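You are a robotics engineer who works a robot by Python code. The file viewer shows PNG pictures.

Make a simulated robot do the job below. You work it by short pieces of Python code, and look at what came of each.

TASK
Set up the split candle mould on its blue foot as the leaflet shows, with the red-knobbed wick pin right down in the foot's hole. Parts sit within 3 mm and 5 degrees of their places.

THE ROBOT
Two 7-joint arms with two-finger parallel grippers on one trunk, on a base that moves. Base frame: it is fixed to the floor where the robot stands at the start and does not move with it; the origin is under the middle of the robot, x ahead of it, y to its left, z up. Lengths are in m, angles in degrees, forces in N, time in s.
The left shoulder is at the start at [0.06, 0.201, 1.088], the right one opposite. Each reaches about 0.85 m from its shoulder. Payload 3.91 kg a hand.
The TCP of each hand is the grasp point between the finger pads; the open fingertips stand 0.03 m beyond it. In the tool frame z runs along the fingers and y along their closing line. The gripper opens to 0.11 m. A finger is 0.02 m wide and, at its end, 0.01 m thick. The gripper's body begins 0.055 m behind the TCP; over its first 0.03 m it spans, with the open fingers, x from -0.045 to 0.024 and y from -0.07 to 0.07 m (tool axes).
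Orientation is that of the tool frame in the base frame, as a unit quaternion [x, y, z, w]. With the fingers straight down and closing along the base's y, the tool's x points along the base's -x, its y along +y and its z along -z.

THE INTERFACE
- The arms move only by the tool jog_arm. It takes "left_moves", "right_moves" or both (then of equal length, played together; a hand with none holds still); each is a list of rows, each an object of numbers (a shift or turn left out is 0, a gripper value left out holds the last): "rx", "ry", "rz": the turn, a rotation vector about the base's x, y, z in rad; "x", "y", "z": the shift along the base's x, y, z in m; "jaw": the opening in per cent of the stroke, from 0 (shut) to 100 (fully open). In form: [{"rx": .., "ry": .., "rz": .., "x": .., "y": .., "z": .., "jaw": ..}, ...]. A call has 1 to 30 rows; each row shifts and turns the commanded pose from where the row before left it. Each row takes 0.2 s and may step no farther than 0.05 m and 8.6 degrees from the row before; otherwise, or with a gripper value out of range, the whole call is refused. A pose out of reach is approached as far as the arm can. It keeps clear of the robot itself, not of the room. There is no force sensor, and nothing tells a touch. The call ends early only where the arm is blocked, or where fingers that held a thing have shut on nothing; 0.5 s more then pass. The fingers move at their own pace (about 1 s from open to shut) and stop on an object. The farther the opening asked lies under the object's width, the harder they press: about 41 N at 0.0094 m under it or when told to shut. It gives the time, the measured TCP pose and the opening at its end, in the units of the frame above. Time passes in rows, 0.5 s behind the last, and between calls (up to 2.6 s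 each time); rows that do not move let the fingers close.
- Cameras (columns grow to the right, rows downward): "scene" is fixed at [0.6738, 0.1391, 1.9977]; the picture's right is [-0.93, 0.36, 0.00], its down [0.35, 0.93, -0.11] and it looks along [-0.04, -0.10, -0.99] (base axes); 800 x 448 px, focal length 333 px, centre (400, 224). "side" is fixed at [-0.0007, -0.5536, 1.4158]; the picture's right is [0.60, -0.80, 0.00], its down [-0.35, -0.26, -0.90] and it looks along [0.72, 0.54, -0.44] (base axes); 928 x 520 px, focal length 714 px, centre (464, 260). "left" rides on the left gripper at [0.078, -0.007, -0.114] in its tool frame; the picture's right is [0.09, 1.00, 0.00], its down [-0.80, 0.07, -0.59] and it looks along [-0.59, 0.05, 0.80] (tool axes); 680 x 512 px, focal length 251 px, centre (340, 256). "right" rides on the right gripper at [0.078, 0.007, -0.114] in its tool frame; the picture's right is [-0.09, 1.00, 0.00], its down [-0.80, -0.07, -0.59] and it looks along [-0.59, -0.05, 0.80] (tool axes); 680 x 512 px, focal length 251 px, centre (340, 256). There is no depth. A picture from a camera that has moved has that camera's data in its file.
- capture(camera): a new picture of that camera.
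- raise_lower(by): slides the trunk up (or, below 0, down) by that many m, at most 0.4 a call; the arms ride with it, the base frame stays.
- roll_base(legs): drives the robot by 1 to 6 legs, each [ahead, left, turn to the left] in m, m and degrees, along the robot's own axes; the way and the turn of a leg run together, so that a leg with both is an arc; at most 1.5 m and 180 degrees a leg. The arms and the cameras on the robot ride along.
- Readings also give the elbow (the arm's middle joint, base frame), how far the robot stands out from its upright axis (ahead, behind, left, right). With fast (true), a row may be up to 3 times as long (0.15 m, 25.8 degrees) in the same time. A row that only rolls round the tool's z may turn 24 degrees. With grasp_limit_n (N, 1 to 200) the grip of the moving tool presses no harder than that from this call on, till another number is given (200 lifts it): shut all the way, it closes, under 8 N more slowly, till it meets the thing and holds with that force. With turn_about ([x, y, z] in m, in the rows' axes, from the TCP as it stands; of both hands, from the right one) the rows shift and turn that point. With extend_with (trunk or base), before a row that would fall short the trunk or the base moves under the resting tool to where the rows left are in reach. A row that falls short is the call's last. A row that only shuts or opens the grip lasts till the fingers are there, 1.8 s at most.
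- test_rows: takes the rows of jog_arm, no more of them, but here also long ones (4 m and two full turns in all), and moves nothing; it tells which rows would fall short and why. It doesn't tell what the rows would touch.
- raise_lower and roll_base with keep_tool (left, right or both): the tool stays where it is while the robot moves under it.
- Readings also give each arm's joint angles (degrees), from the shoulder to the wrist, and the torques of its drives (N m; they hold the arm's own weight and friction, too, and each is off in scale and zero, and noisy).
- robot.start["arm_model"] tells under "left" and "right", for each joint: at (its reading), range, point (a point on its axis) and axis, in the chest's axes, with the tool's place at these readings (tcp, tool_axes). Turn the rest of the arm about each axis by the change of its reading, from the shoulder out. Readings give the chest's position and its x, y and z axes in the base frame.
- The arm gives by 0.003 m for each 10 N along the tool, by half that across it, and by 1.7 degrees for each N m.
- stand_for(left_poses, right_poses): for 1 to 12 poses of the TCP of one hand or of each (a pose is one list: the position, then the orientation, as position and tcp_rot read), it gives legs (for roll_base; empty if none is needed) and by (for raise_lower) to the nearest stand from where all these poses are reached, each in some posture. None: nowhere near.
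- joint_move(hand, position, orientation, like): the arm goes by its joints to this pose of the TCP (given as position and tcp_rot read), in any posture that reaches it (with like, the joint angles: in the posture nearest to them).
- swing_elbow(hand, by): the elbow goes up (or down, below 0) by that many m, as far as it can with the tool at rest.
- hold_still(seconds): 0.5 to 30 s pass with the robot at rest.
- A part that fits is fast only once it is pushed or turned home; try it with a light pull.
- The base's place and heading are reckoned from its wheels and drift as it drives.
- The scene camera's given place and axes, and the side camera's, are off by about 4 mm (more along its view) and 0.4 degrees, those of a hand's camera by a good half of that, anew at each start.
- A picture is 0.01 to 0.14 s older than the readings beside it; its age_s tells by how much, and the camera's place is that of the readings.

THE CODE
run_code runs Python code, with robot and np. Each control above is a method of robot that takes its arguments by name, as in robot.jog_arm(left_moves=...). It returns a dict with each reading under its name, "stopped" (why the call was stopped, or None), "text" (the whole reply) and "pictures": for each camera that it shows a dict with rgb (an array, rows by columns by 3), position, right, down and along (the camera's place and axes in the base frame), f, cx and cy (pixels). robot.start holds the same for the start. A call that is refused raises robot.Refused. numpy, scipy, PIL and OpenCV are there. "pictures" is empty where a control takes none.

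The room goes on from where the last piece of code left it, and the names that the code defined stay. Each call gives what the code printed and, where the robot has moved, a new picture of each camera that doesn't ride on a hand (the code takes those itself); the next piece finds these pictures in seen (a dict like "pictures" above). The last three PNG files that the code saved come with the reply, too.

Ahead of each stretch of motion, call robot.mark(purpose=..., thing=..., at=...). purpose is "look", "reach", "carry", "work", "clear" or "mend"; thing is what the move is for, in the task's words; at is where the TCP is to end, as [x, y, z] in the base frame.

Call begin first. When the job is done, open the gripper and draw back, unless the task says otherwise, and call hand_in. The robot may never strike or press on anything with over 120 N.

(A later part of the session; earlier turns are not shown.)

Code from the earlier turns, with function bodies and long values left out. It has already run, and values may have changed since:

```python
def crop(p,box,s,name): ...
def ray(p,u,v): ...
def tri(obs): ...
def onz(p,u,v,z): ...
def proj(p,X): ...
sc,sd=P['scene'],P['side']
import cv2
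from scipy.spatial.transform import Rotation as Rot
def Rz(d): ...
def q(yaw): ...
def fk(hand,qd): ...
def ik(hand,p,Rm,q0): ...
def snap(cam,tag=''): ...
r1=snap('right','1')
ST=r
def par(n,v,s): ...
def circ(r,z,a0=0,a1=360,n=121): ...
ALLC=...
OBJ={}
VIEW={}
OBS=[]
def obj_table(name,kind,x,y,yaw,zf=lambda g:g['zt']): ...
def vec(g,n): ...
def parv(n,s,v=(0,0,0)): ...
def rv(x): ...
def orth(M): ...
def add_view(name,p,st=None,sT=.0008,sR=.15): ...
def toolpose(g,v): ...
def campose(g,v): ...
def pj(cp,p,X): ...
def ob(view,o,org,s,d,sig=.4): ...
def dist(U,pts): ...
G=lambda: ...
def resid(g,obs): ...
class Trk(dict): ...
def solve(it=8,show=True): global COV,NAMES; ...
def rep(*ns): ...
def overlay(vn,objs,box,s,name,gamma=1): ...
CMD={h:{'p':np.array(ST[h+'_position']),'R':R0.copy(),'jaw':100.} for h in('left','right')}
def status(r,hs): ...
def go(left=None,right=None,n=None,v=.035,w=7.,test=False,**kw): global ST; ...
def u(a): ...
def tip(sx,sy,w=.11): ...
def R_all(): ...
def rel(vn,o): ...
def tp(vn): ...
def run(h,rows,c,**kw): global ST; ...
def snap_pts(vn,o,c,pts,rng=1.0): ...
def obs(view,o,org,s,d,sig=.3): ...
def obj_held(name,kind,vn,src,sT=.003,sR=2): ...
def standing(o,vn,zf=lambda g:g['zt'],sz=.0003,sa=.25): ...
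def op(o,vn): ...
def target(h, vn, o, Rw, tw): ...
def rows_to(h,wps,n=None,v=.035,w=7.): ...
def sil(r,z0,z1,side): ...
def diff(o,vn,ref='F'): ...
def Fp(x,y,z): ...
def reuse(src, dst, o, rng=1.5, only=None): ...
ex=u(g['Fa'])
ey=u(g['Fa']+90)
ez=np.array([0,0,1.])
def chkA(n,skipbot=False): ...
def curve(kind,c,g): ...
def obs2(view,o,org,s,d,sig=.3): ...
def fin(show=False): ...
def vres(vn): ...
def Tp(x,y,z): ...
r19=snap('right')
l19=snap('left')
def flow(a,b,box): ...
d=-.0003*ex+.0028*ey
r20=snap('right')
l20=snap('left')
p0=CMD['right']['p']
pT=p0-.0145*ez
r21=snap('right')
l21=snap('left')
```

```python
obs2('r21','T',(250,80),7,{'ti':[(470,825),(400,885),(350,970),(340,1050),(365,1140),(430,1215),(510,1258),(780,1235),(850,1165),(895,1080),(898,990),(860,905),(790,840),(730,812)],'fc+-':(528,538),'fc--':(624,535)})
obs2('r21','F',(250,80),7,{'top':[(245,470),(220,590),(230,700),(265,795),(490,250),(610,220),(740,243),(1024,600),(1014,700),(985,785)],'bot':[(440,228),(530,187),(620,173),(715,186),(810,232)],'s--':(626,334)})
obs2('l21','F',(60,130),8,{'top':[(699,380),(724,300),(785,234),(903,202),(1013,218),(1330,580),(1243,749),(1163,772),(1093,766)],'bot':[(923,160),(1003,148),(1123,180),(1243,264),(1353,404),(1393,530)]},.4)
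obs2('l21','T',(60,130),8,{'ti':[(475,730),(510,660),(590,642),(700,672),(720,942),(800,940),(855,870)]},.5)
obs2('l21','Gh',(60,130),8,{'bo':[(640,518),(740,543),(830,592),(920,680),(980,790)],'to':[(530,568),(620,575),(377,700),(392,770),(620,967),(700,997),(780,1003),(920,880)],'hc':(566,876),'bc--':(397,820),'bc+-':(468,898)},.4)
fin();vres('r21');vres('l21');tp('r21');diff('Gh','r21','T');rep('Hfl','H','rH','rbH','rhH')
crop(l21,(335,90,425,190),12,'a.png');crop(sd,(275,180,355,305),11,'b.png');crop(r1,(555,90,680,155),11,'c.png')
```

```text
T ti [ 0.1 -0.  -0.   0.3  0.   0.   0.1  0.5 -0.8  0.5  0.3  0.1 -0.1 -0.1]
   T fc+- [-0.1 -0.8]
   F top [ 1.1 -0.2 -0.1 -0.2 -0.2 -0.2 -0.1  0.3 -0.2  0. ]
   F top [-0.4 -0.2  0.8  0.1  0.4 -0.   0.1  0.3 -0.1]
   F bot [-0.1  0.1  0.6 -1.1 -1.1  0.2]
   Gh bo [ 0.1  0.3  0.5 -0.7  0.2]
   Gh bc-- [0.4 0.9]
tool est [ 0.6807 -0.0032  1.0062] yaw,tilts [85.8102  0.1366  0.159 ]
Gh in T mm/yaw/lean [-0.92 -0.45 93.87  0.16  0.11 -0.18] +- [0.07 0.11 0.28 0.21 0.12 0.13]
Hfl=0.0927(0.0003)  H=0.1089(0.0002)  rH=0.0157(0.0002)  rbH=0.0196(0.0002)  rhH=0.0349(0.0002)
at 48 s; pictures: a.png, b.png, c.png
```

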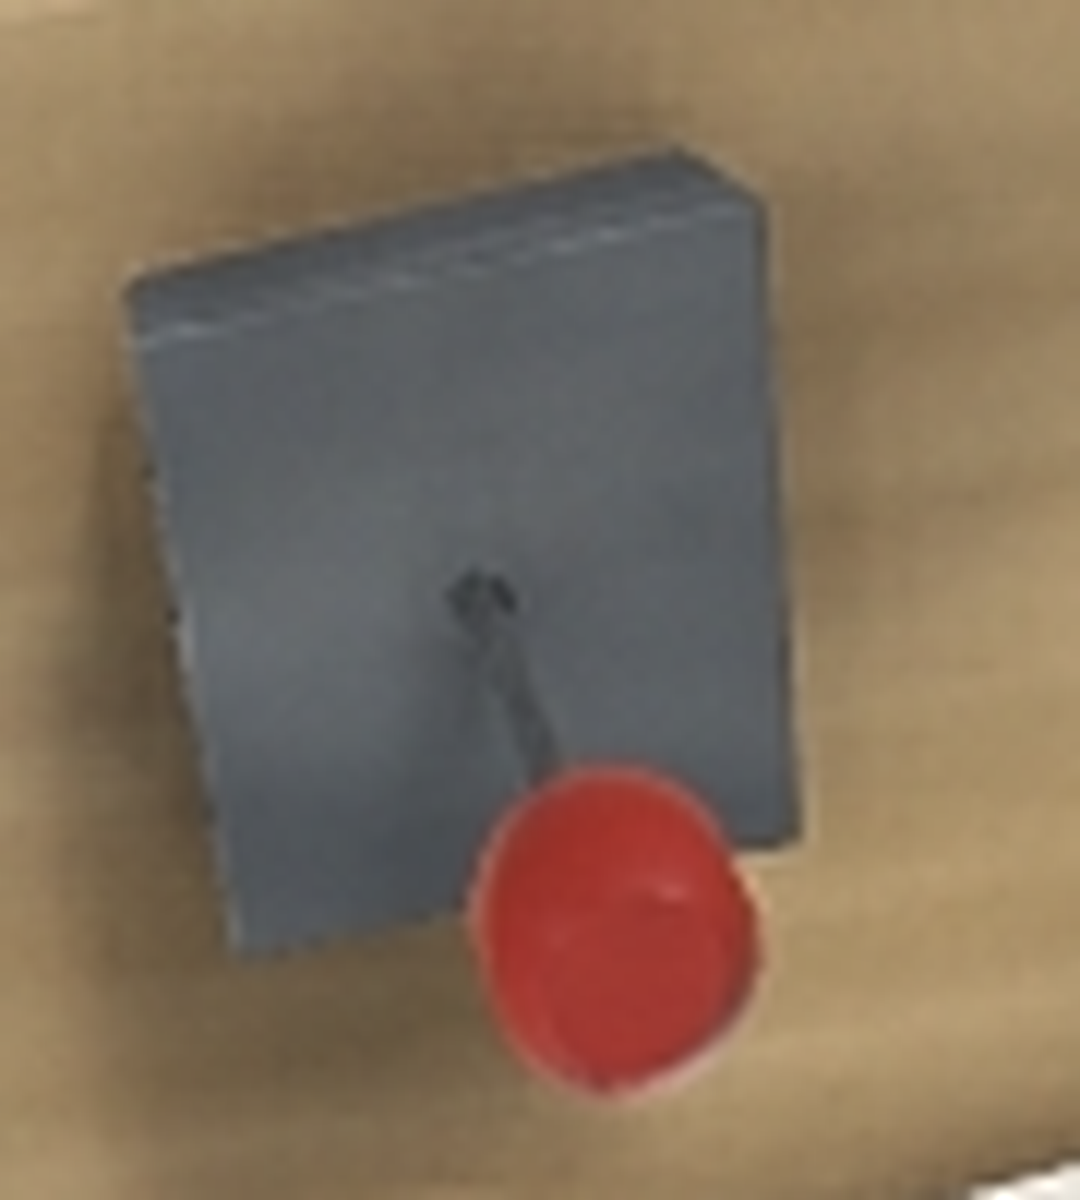

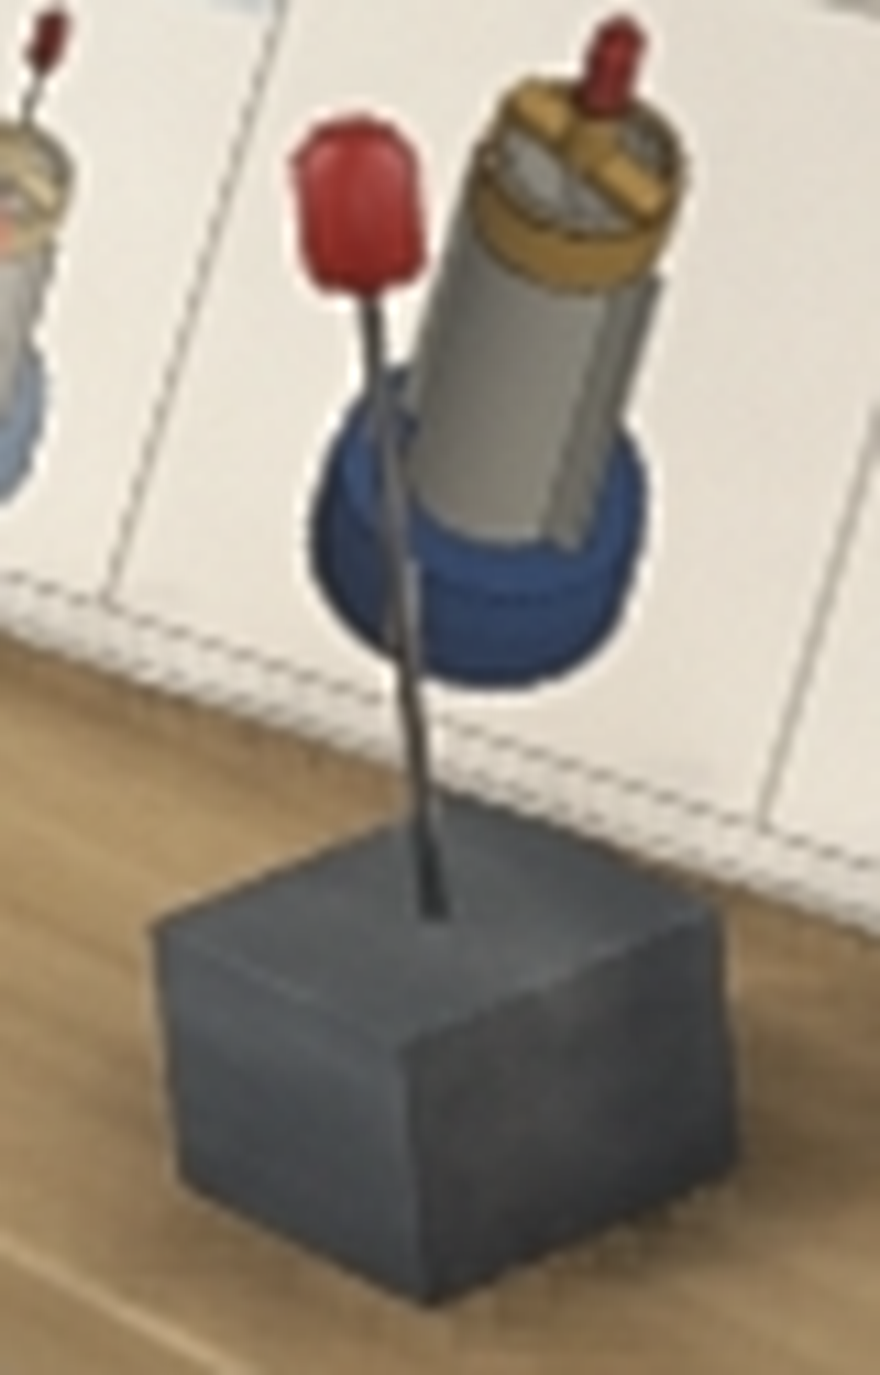

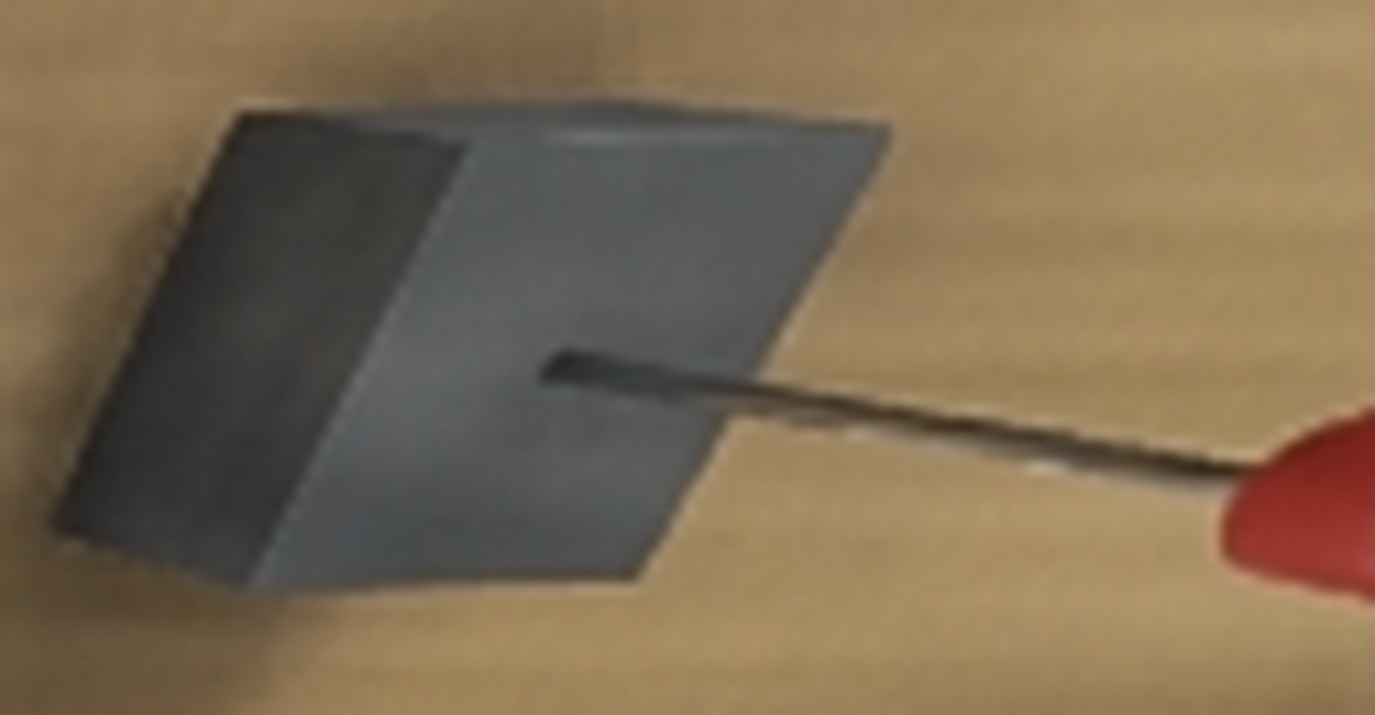

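```python
from scipy.spatial import ConvexHull
for n,v,s in [('kR',.009,.003),('kH',.026,.006),('kc',.003,.001),('kcz',.003,.001),('pL',.142,.01),('pr',.002,.0005),('bw',.028,.005),('bH',.045,.01)]:par(n,v,s)
_curve3=curve
def curve(kind,c,g):
    if kind=='pin':
        if c=='axis':return np.array([[0,0,0],[0,0,-g['pL']]])
        if c=='tip':return np.array([[0,0,-g['pL']]])
        if c=='kb':return circ(g['kR'],0,n=61)
        if c=='km':return circ(g['kR'],g['kH']-g['kcz'],n=61)
        if c=='kt':return circ(g['kR']-g['kc'],g['kH'],n=61)
    if kind=='block':
        if c=='c':return np.array([[0,0,g['bH']]])
        return np.array([[(1 if c[1]=='+' else -1)*g['bw'],(1 if c[2]=='+' else -1)*g['bw'],g['bH'] if c[0]=='t' else 0]])
    return _curve3(kind,c,g)
ALLC['pin']=['axis','kb','km','kt']
def knob(g,c):
    X=np.vstack([curve('pin',k,g)[:-1] for k in('kb','km','kt')]);d=-c/np.linalg.norm(c);a=np.cross(d,[1,.3,0]);a/=np.linalg.norm(a);b=np.cross(d,a);Y=X-c
    h=ConvexHull(np.c_[Y@a,Y@b]/(Y@d)[:,None]).vertices;return X[np.r_[h,h[0]]]
def obj_free(name,kind,t,R=np.eye(3),sT=.02,sR=(3,3,.01)):
    parv(name+'T',sT,t);parv(name+'R',sR);OBJ[name]=(kind,lambda g,v:(rv(vec(g,name+'R'))@R,vec(g,name+'T')))
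obj_free('P','pin',(.68,.268,1.004));obj_table('K','block',.68,.268,-4.4)
ob('l21','K',(335,90),12,{'t--':(128,345),'t-+':(766,197),'t+-':(235,966),'t++':(803,843),'b--':(120,285),'b-+':(680,142),'c':(481,600)})
ob('sd','K',(275,180),11,{'t--':(402,1040),'t-+':(147,928),'t+-':(720,903),'b--':(428,1311),'b-+':(176,1182),'b+-':(742,1160)})
ob('r1','K',(555,90),11,{'t--':(472,145),'t-+':(895,125),'t+-':(243,595),'t++':(638,580),'b--':(238,112),'b+-':(48,528)})
obs2('l21','P',(335,90),12,{knob:[(600,760),(520,800),(472,900),(485,1000),(540,1075),(610,1100),(690,1065),(755,980),(752,890),(690,795)]})
ob('l21','P',(335,90),12,{'axis':[(505,660),(542,755)]})
obs2('sd','P',(275,180),11,{knob:[(355,112),(310,130),(291,170),(299,240),(320,288),(400,285),(425,240),(418,170),(400,128)]},.4)
ob('sd','P',(275,180),11,{'axis':[(373,330),(414,720),(430,880)]},.3)
obs2('r1','P',(555,90),11,{knob:[(1218,530),(1250,470),(1320,425),(1260,578),(1340,596)]},.4)
ob('r1','P',(555,90),11,{'axis':[(600,374),(800,405),(1000,439),(1200,473)]},.3)
fin()
for v in('l21','sd','r1'):print(v);vres(v)
rep('Kx','Ky','Ka','bw','bH');rep('kR','kH','kc','kcz','PT0','PT1','PT2','PR0','PR1');op('P','l21')
overlay('l1',['P'],(355,135,425,205),12,'a.png')
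```

```text
l21
   F top [-0.4 -0.2  0.7  0.1  0.3 -0.   0.   0.3 -0.2]
   F bot [-0.1  0.   0.6 -1.1 -1.1  0.1]
   Gh bo [ 0.1  0.3  0.5 -0.8  0.2]
   Gh bc-- [0.4 0.9]
sd
   F top [ 0.  -0.1 -0.1  0.4  0.7  0.  -0.1  0.2  0.1 -0.   0.4 -0.   0.1]
   F bot [-0.9  0.4  0.1  0.4 -0.5]
   B to [-0.2  0.4  1.1]
   B bi [-1.2 -0.3]
   A to [0.5 0.7 0.6 0. ]
   G bo [ 0.1  0.5 -0.4 -1.5 -1.5]
   G to [-0.  -0.2  1.1  0.7  0.1  0.3]
r1
   F top [-0.3 -0.1 -0.  -0.2 -0.1 -0.7 -0.1  0.1  0.3  0.1  0.1 -0.9  0.3  0.3  0.4  0. ]
   F s+- [ 0.2 -0.8]
   B bis- [ 1.  -0.3]
   B ti [ 0.1  0.1  0.1 -0.3 -0.8  0.2]
Kx=0.6782(0.0005)  Ky=0.2655(0.0005)  Ka=-3.5154(0.2152)  bw=0.0297(0.0001)  bH=0.0432(0.0004)
kR=0.0089(0.0001)  kH=0.0195(0.0007)  kc=0.0026(0.0007)  kcz=0.0040(0.0008)  PT0=0.6751(0.0005)  PT1=0.2630(0.0005)  PT2=1.0095(0.0008)  PR0=1.4158(0.2682)  PR1=-1.4577(0.2355)
P pos [0.6751 0.263  1.0095] yaw -0.02 lean [-1.46 -1.42]
at 48 s; pictures: a.png
```

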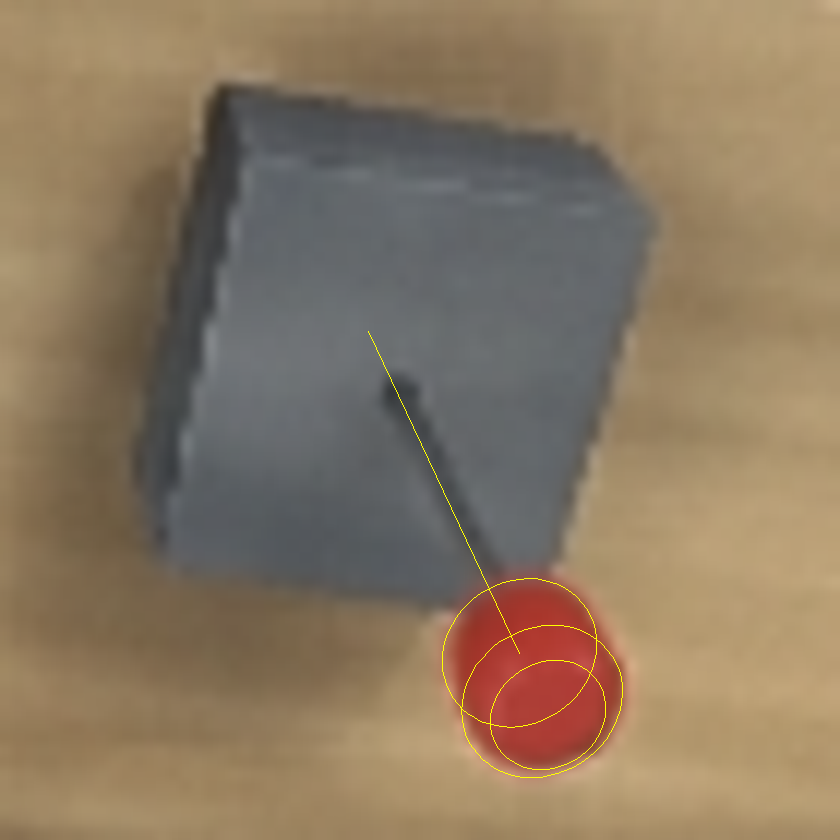

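```python
p0=CMD['right']['p'];pT=p0+.05*ez
robot.mark(purpose="clear",thing="brass ring",at=[float(x) for x in pT])
CMD['right']['jaw']=80.
rows,c=rows_to('right',[(pT,None,None)],n=4)
run('right',[{'jaw':80}]+rows,c)
r22=snap('right');add_view('r22',r22,ST)
g=G();Rt,tt=tp('l21');OFFL=CMD['left']['p']-tt;print(OFFL)
pP=np.array([g['Kx'],g['Ky'],1.0415+.03])+OFFL
robot.mark(purpose="reach",thing="red-knobbed wick pin",at=[float(x) for x in pP-[0,0,.03]])
go(left=[(pP,-46,42)],right=[([.66,-.205,1.085],12,None)],w=7.5)
crop(r22,(250,80,430,270),7,'a.png')
```

```text
t 49.4 stopped None chest [0.2306, -0.0201, 1.0882]
right cmd [ 0.684  -0.0036  1.0526] read-cmd mm [-1.5  1.3  1.7] deg [0.01 0.08 0.08] w 0.0876
   q [-17.3, 42.1, 26.0, 84.3, -33.8, 74.0, -32.2] tau [-3.27, -20.88, 2.61, -4.05, -0.06, -0.04, -0.01]
tool est [0.678  0.2245 1.1161] yaw,tilts [-20.2225   0.1254  -0.0817]
[ 0.002   0.0005 -0.0011]
t 52.3 stopped None chest [0.2302, -0.0205, 1.0882]
left cmd [0.6802 0.2661 1.0704] read-cmd mm [-1.7  0.6 -0.3] deg [ 0.03  0.36 -0.16] w 0.0463
   q [7.1, 17.2, 6.1, 94.7, -23.5, 69.5, -38.8] tau [-4.49, -8.38, 3.62, -7.57, 0.04, 0.14, -0.08]
right cmd [ 0.66  -0.205  1.085] read-cmd mm [-2.5 -1.5  2.5] deg [ 0.55  0.29 -0.07] w 0.0876
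   q [-5.6, 17.2, 9.1, 99.0, -23.1, 70.9, 11.3] tau [-2.54, -13.56, 1.92, -4.7, -0.24, -0.03, -0.08]
at 52 s; pictures: scene, side, a.png
```

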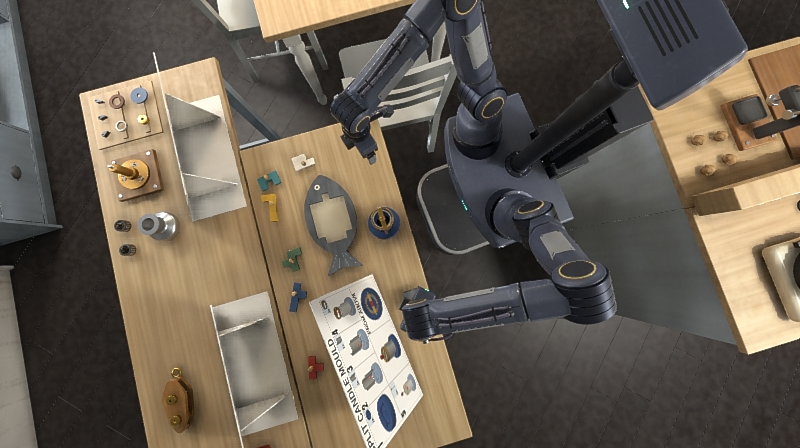

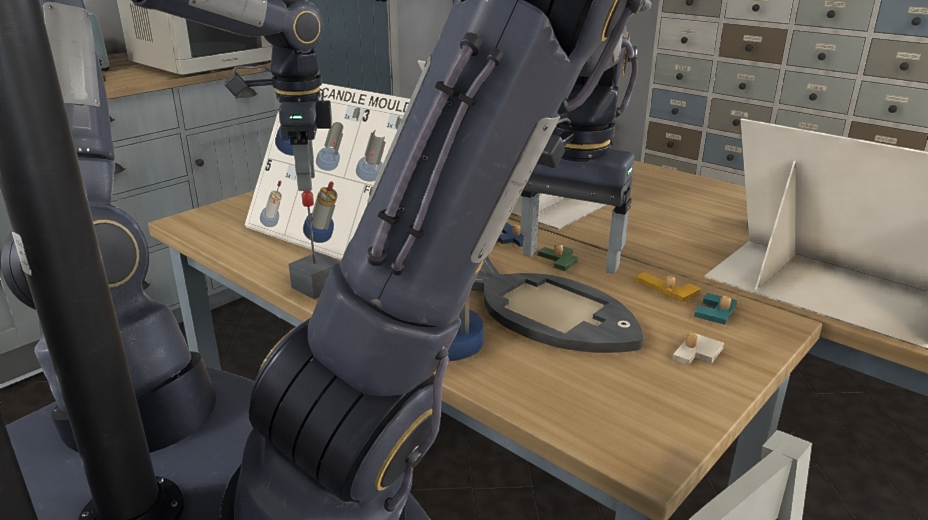

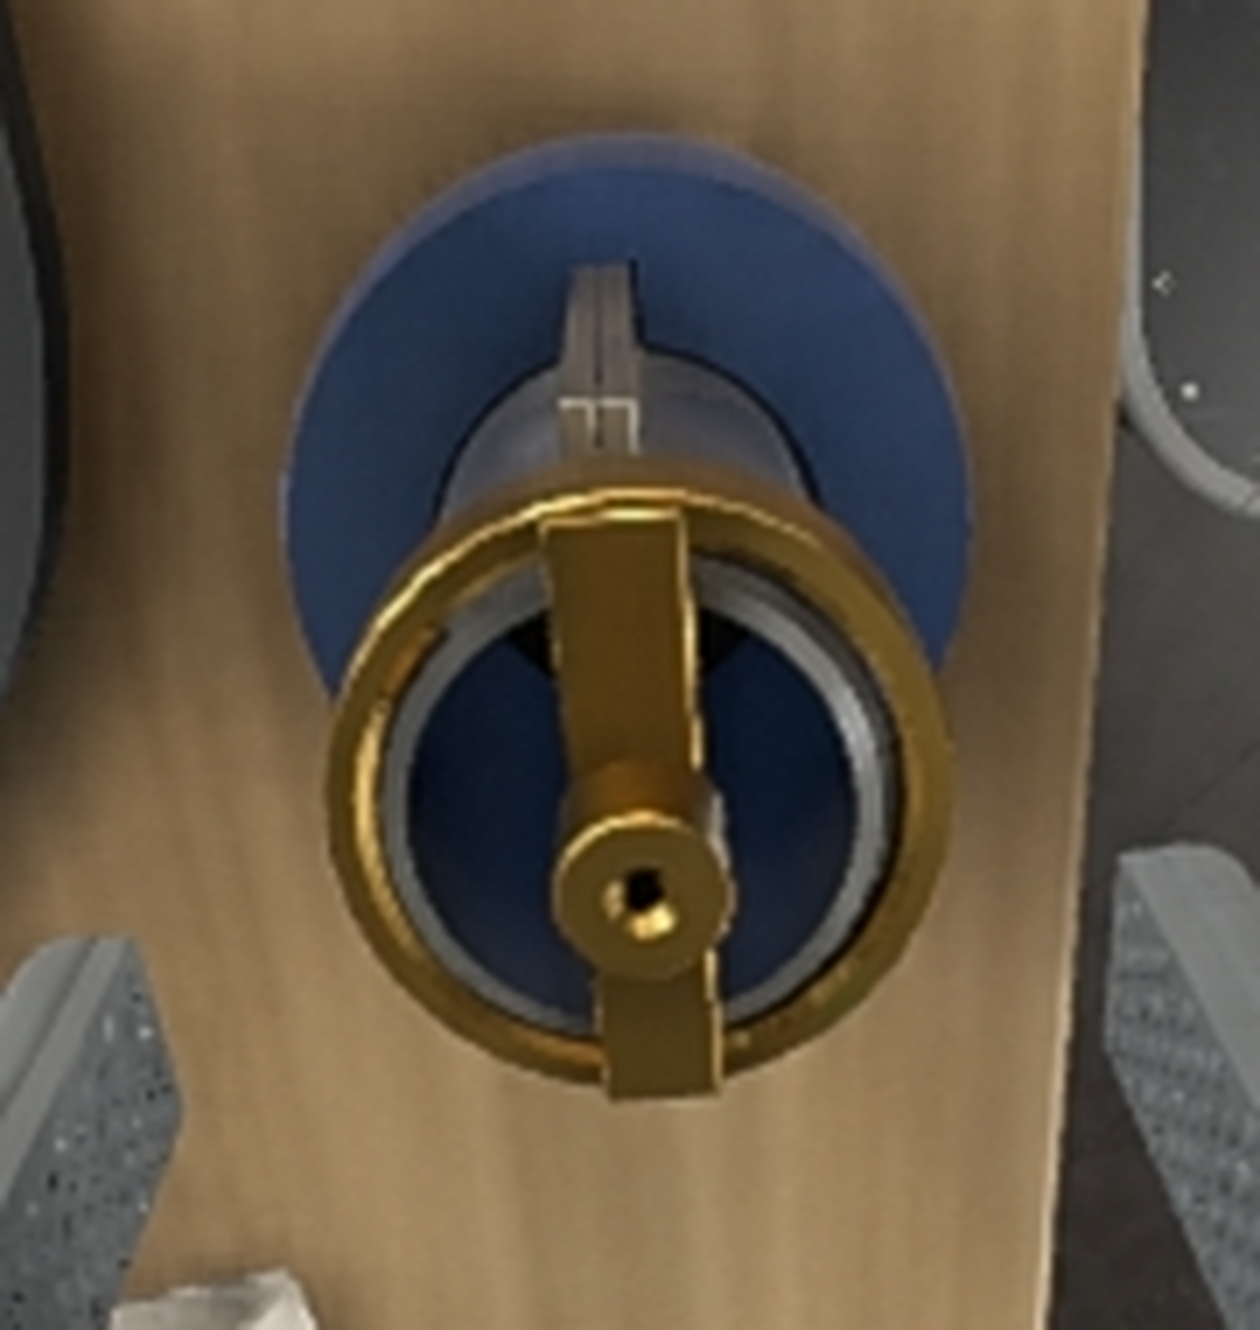

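```python
l23=snap('left');add_view('l23',l23,ST);r23=snap('right');add_view('r23',r23,ST)
crop(l23,(270,90,410,260),8,'b.png');crop(r23,(440,120,640,290),7,'c.png')
```

```text
at 52 s; pictures: b.png, c.png
```

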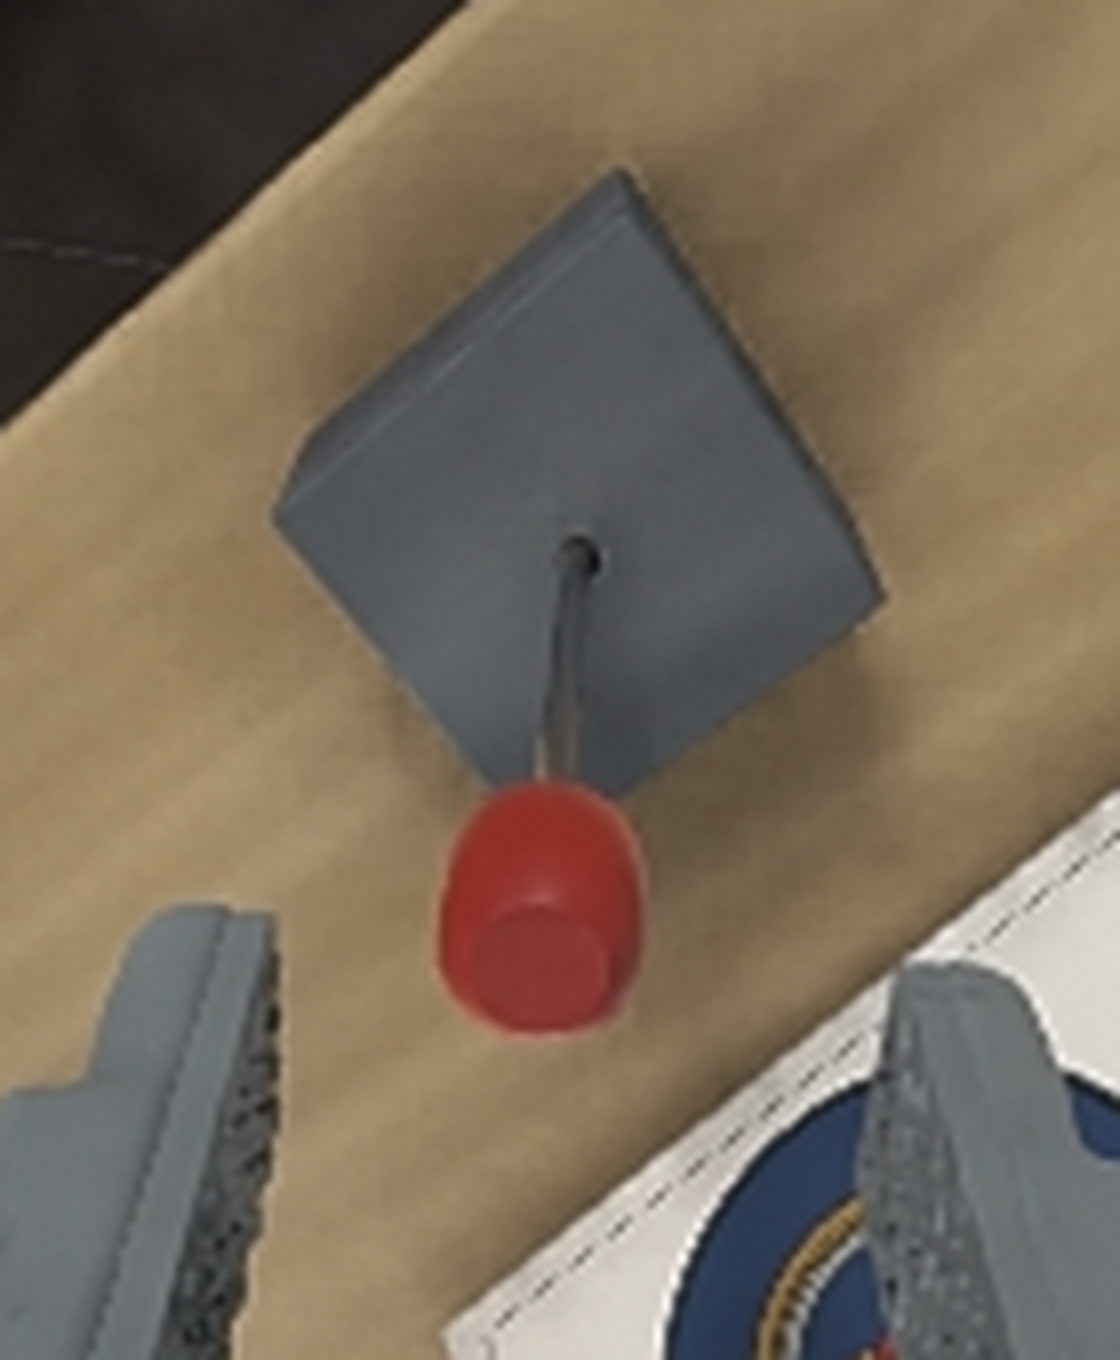

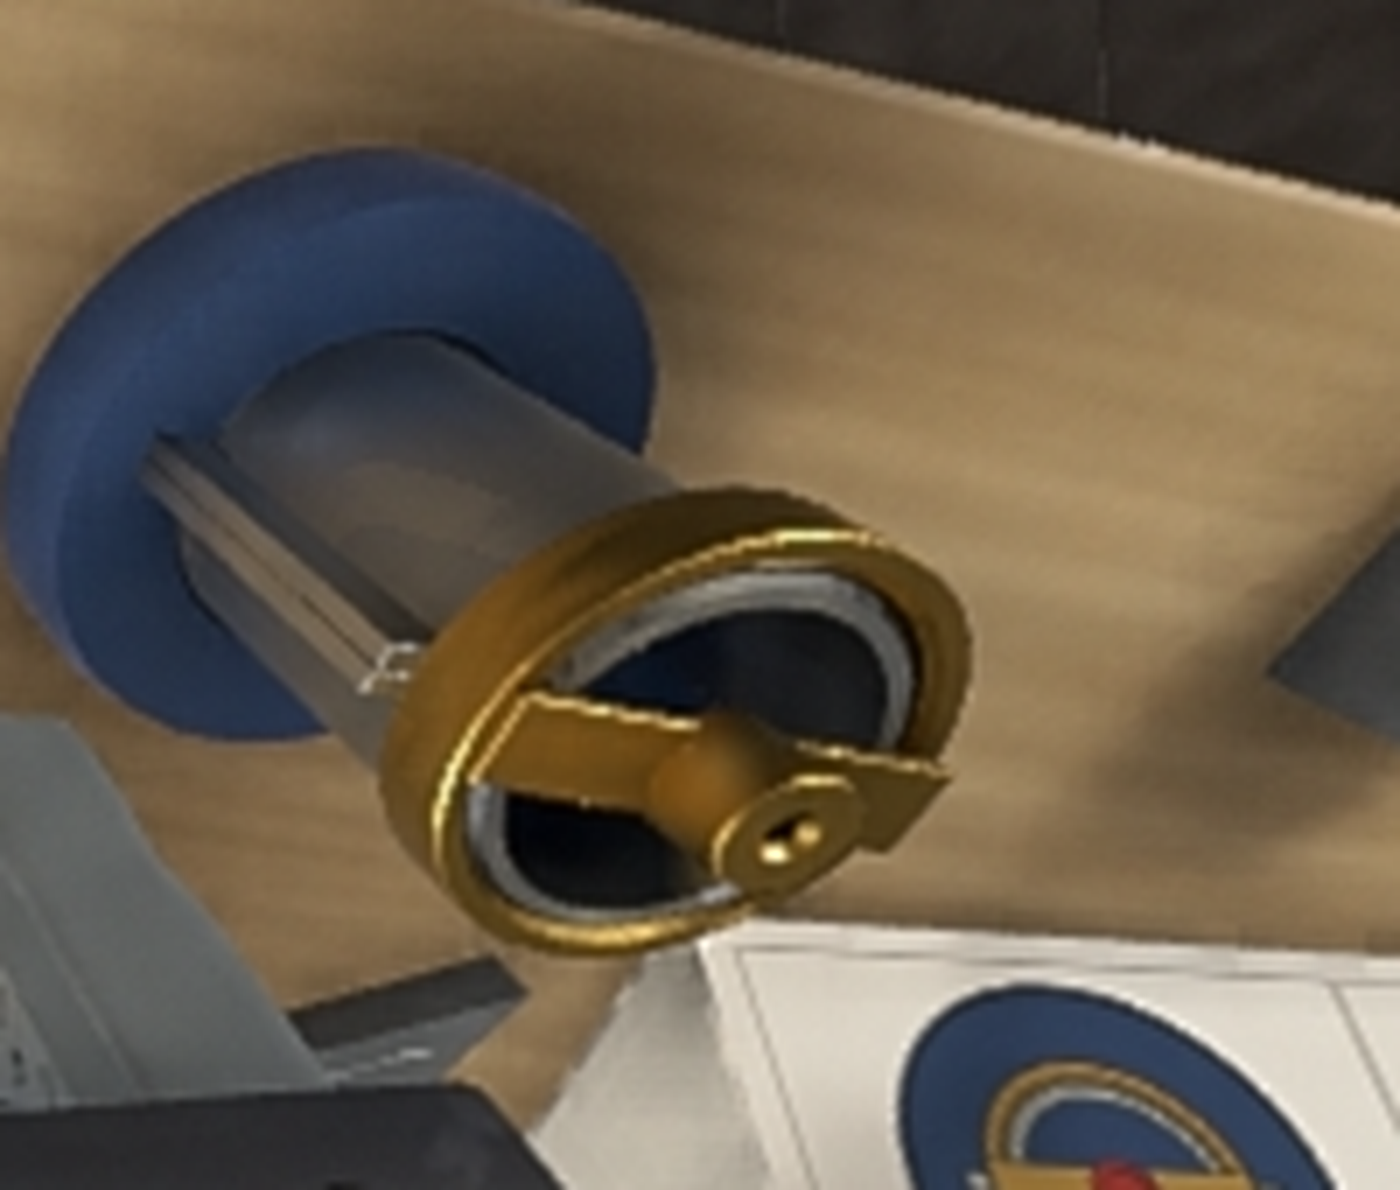

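```python
par('kc2',.002,.001);par('kcz2',.002,.0015)
_curve4=curve
def curve(kind,c,g):
    if kind=='pin' and c=='kb':return circ(g['kR']-g['kc2'],0,n=61)
    if kind=='pin' and c=='kl':return circ(g['kR'],g['kcz2'],n=61)
    return _curve4(kind,c,g)
ALLC['pin']=['axis','kb','kl','km','kt']
_k0=knob
def knob(g,c):
    X=np.vstack([curve('pin',k,g)[:-1] for k in('kb','kl','km','kt')]);d=-c/np.linalg.norm(c);a=np.cross(d,[1,.3,0]);a/=np.linalg.norm(a);b=np.cross(d,a);Y=X-c
    h=ConvexHull(np.c_[Y@a,Y@b]/(Y@d)[:,None]).vertices;return X[np.r_[h,h[0]]]
OBS[:]=[o[:2]+(knob,)+o[3:] if o[2] is _k0 else o for o in OBS]
R,t=op('Gh','r21');obj_free('Gp','ring',t,R,.003,(1,1,2))
obs2('r22','Gp',(250,80),7,{'to':[(480,518),(400,585),(345,680),(324,790),(350,910),(420,1005),(520,1068),(790,1048),(880,975),(940,870),(953,760),(915,645),(830,548),(740,502)],'bo':[(530,472),(690,460)],'hub':[(550,895),(575,835),(640,809),(705,835),(730,895),(640,979)],'hh':[(603,900),(640,865),(677,900),(640,937)],'bc+-':(540,520),'bc--':(686,509),'bc++':(608,1103),'bc-+':(720,1094)})
obs2('r22','T',(250,80),7,{'ti':[(480,645),(430,715),(408,800),(425,890),(480,970),(550,1010),(770,985),(830,910),(857,810),(840,720),(790,650)],'fc+-':(558,399),'fc--':(636,396)})
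obs2('r22','F',(250,80),7,{'top':[(305,385),(282,490),(290,600),(315,675),(520,188),(620,167),(730,188),(973,510),(962,610)],'bot':[(480,170),(550,140),(630,130),(710,142),(790,180)],'s--':(635,259)})
obs2('r23','Gp',(440,120),7,{'bo':[(385,740),(430,655),(510,575),(610,515),(720,487),(790,495)],'to':[(930,570),(970,640),(958,730),(700,935),(600,956),(510,942),(432,830),(470,720),(600,600),(720,545)],'hub':[(712,860),(750,800),(820,775),(864,810),(820,875),(760,897)],'hc':(790,837),'bc--':(530,688),'bc+-':(472,780),'bc-+':(953,774),'bc++':(890,855)})
obs2('r23','T',(440,120),7,{'ti':[(620,665),(700,622),(790,608),(860,635),(886,700),(503,830),(520,885),(590,910),(670,900)],'fc--':(388,646),'fc+-':(358,690)})
obs2('r23','F',(440,120),7,{'bot':[(8,480),(45,370),(130,260),(240,180),(370,145),(470,160)],'top':[(590,240),(645,330),(653,420),(130,710),(230,741),(300,738)]})
obs2('l23','P',(270,90),8,{knob:[(510,786),(465,835),(440,910),(445,985),(490,1028),(550,1037),(610,1015),(640,950),(643,870),(610,805)],'kt':[(470,965),(500,915),(545,903),(590,920),(612,965)]})
ob('l23','P',(270,90),8,{'axis':[(570,620),(563,690),(557,760)]},.3)
ob('l23','K',(270,90),8,{'t--':(269,520),'t-+':(626,210),'t++':(888,600),'b--':(305,440),'b-+':(620,162),'c':(580,555)})
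ob('l23','tool',(270,90),8,{tip(1,-1,.0463):(274,914),tip(1,1,.0463):(898,963),tip(-1,1,.0463):(856,1170)},.5)
fin()
for v in('r22','r23','l23'):print(v);vres(v)
rep('Kx','Ky','Ka','bw','bH');rep('kR','kH','kc','kcz','kc2','kcz2');op('P','l23');tp('l23');print(rel('l23','P'));op('Gp','r23');diff('Gp','r23');diff('Gp','r23','T')
```

```text
Gh pos [ 0.6806 -0.004   0.9735] yaw -4.07 lean [ 0.11 -0.2 ]
r22
   Gp to [ 1.6  0.   0.3 -0.1 -0.1 -0.2 -0.1 -0.1 -0.1 -0.3 -0.2  0.5 -0.   0.2]
   Gp hh [-0.1 -0.6 -0.8  0.7]
   T fc+- [-0.  -0.7]
   F top [ 1.  -0.2 -0.1 -0.2 -0.2 -0.  -0.2  0.3 -0.1]
   F bot [ 0.1  0.1 -0.  -0.8  0.1]
r23
   Gp hub [-0.1  0.2  0.3 -0.3  0.8  1.4]
   Gp bc++ [ 0.9 -0.4]
   T ti [-0.2 -0.2 -0.2  0.   0.3 -0.1  1.  -0.  -0.1]
   T fc-- [-0.7  0.4]
   T fc+- [-0.8 -0.2]
   F bot [-0.6 -0.7 -0.5  0.5  0.3  0.2]
l23
Kx=0.6782(0.0004)  Ky=0.2656(0.0004)  Ka=-3.5306(0.1815)  bw=0.0296(0.0001)  bH=0.0433(0.0004)
kR=0.0089(0.0001)  kH=0.0217(0.0008)  kc=0.0032(0.0001)  kcz=0.0047(0.0005)  kc2=0.0017(0.0007)  kcz2=0.0023(0.0008)
P pos [0.6753 0.2633 1.0076] yaw -0.01 lean [-1.18 -1.12]
tool est [0.6784 0.2642 1.0707] yaw,tilts [-46.0884   0.2822   0.0555]
(array([[-0.6935,  0.7205,  0.0043],
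       [ 0.7201,  0.6932, -0.0312],
       [-0.0254, -0.0185, -0.9995]]), array([ 0.0012, -0.0027,  0.0631]))
Gp pos [ 0.6806 -0.0041  0.9734] yaw -4.43 lean [-0.03 -0.36]
Gp in F mm/yaw/lean [ -0.32  -0.72 111.08  -0.13   0.    -0.36] +- [0.15 0.21 0.35 0.27 0.21 0.21]
Gp in T mm/yaw/lean [-0.93 -0.5  93.77 -0.26  0.   -0.36] +- [0.11 0.19 0.33 0.28 0.21 0.21]
at 52 s; pictures: none, as the robot has not moved
```

```python
p=CMD['left']['p']+[-.0004,.0013,-.0302]
rows,c=rows_to('left',[(p,Rot.from_euler('y',-.2,degrees=True).as_matrix()@CMD['left']['R'],30)],n=4);c['jaw']=0.
run('left',rows+[{'jaw':0}],c,grasp_limit_n=20)
l24=snap('left');add_view('l24',l24,ST);r24=snap('right');add_view('r24',r24,ST);VIEW['r24']['holder']='l24'
crop(l24,(270,110,410,280),8,'b.png');crop(ST['pictures']['side'],(275,160,355,305),9,'c.png')
```

```text
t 54.7 stopped None chest [0.2286, -0.0189, 1.0866]
left cmd [0.6798 0.2674 1.0402] read-cmd mm [-2.7  0.6 -0. ] deg [ 0.    0.2  -0.16] w 0.0169
   q [8.3, 19.0, 5.2, 97.8, -24.3, 64.1, -38.5] tau [-4.43, -8.03, 3.27, -6.78, 0.03, 0.02, -0.03]
Traceback (most recent call last):
  File "code45", line 6, in <module>
    crop(l24,(270,110,410,280),8,'b.png');crop(ST['pictures']['side'],(275,160,355,305),9,'c.png')
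                                               ~~~~~~~~~~~~~~^^^^^^^^
KeyError: 'side'
at 55 s; pictures: scene, side, b.png
```

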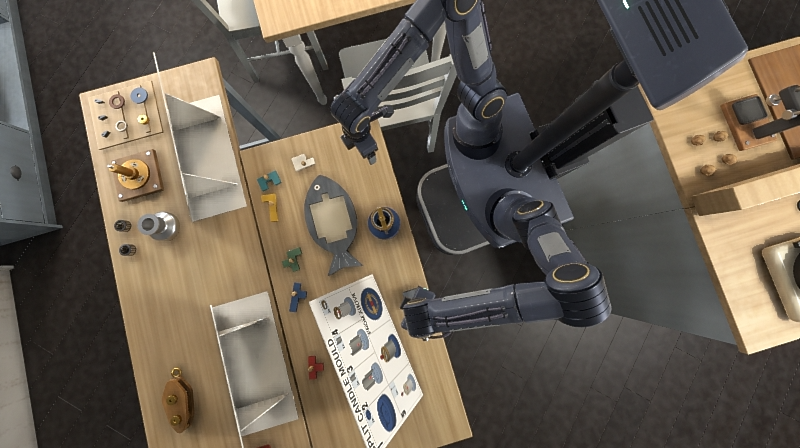

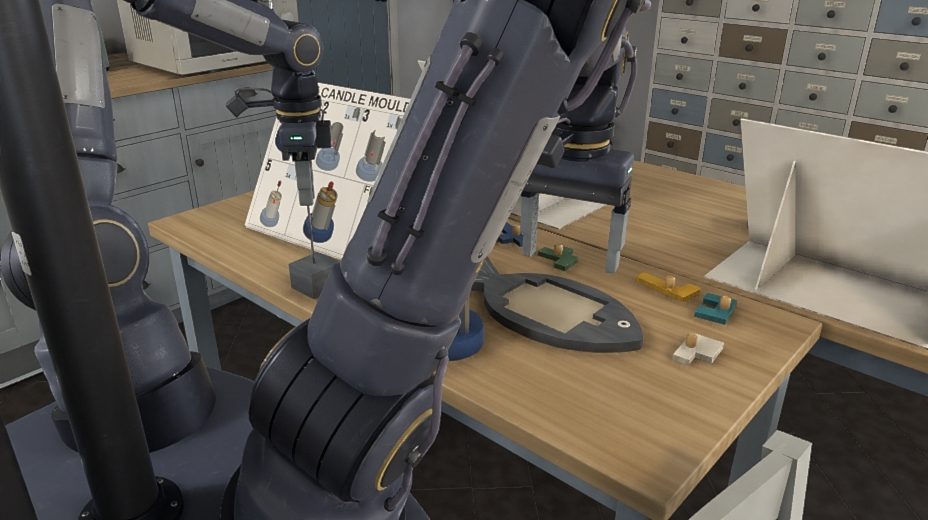

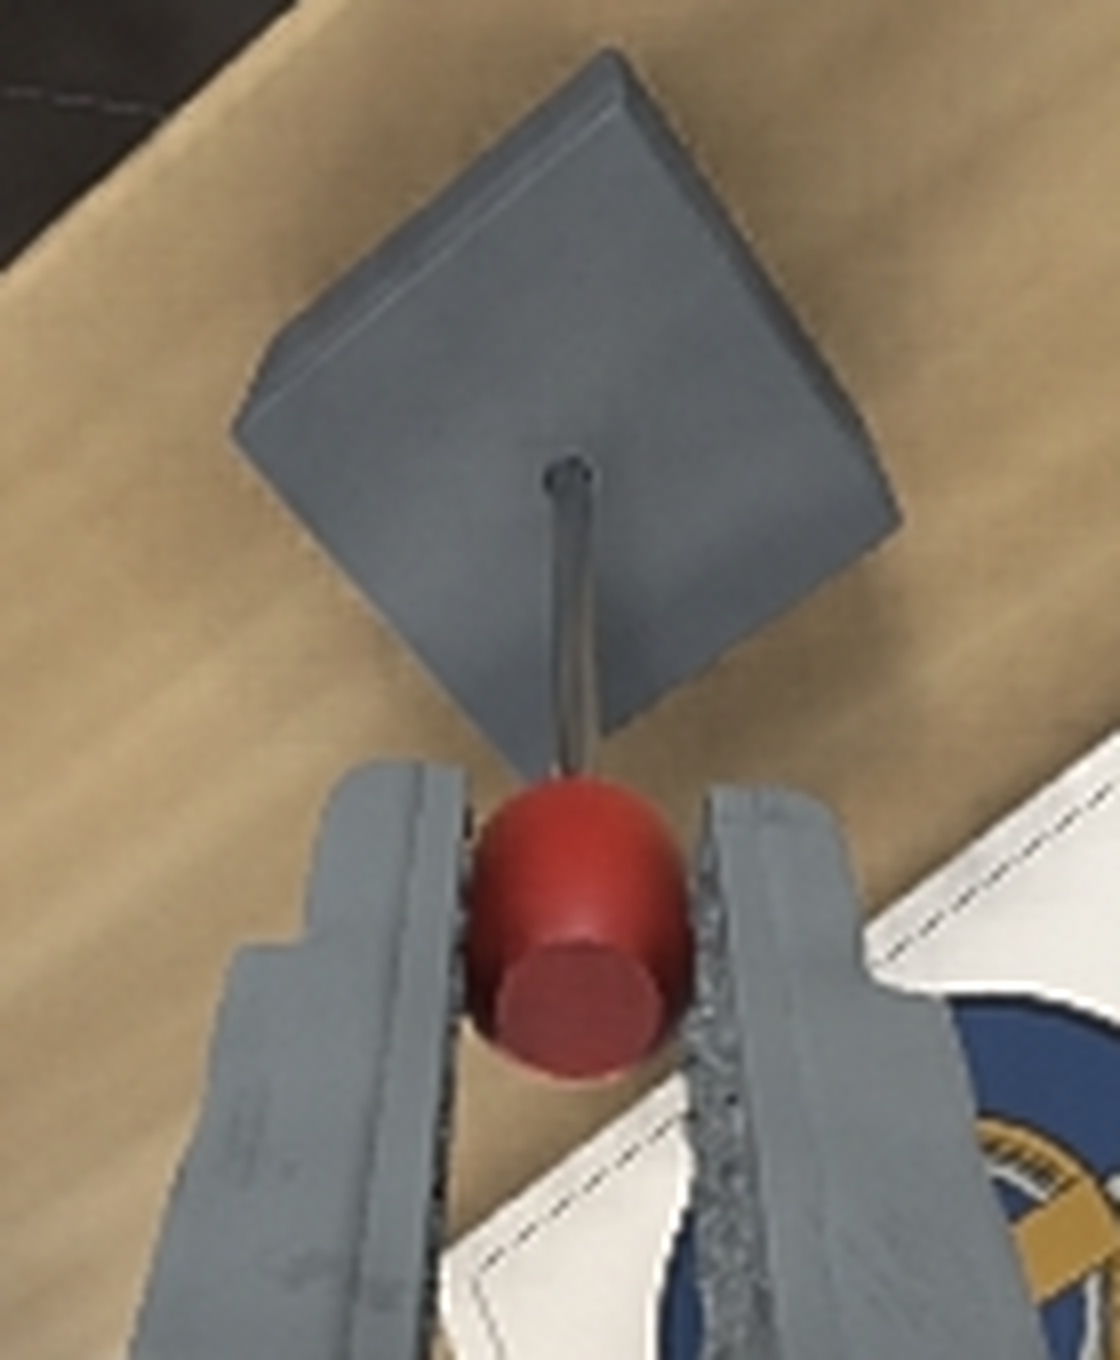

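```python
p0=CMD['left']['p'];pT=p0+[.0024,-.2699,.156]
robot.mark(purpose="carry",thing="red-knobbed wick pin",at=[float(x) for x in pT-[0,0,.155]])
go(left=[(p0+[0,0,.025],None,None),(p0+[0,0,.058],None,None),(p0+[.0006,-.06,.135],None,None),(pT+[0,.07,.014],None,None),(pT,None,None)],v=.024)
```

```text
t 58.8 stopped None chest [0.2295, -0.0202, 1.086]
left cmd [ 0.6822 -0.0025  1.1962] read-cmd mm [-2.5  0.2  0.6] deg [ 0.15  0.26 -0.16] w 0.0168
   q [-24.2, 31.8, 19.1, 69.8, -24.9, 93.7, -3.0] tau [-5.46, -9.88, 4.07, -7.25, 0.11, -0.09, 0.04]
at 59 s; pictures: scene, side
```

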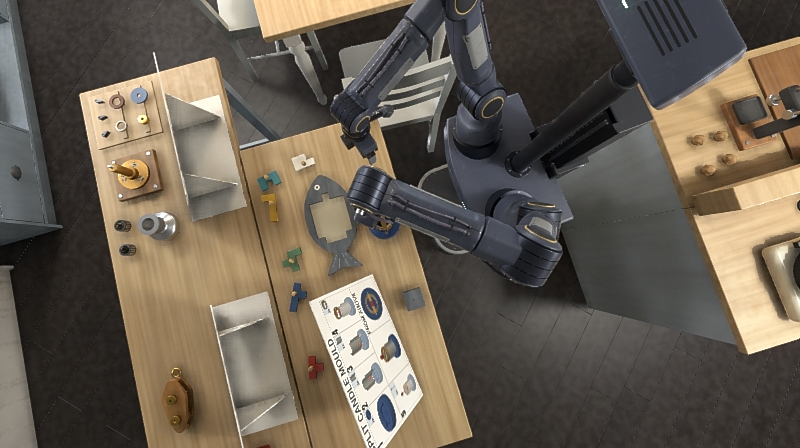

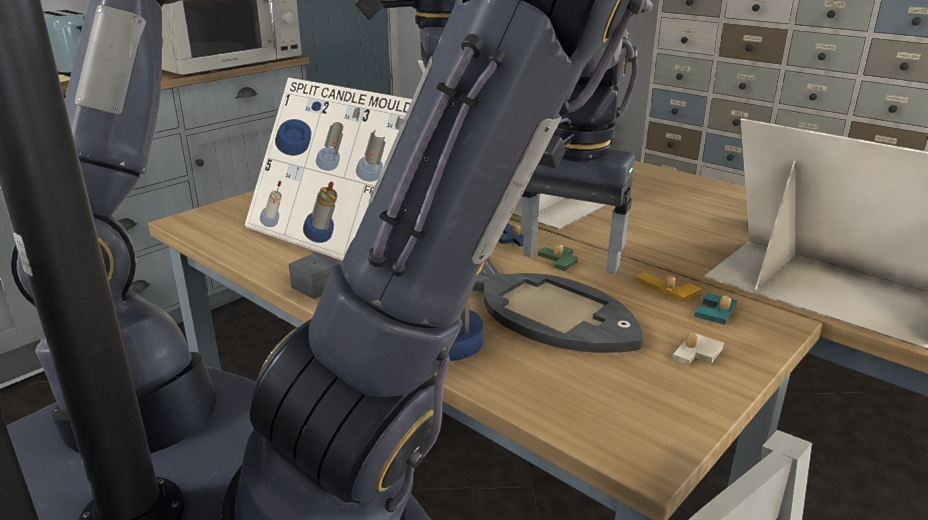

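```python
l25=snap('left');add_view('l25',l25,ST);r25=snap('right');add_view('r25',r25,ST);VIEW['r25']['holder']='l25'
crop(l25,(280,80,400,260),8,'a.png');crop(r25,(440,120,680,512),4,'b.png');crop(r25,(510,200,630,310),11,'c.png')
```

```text
at 59 s; pictures: a.png, b.png, c.png
```

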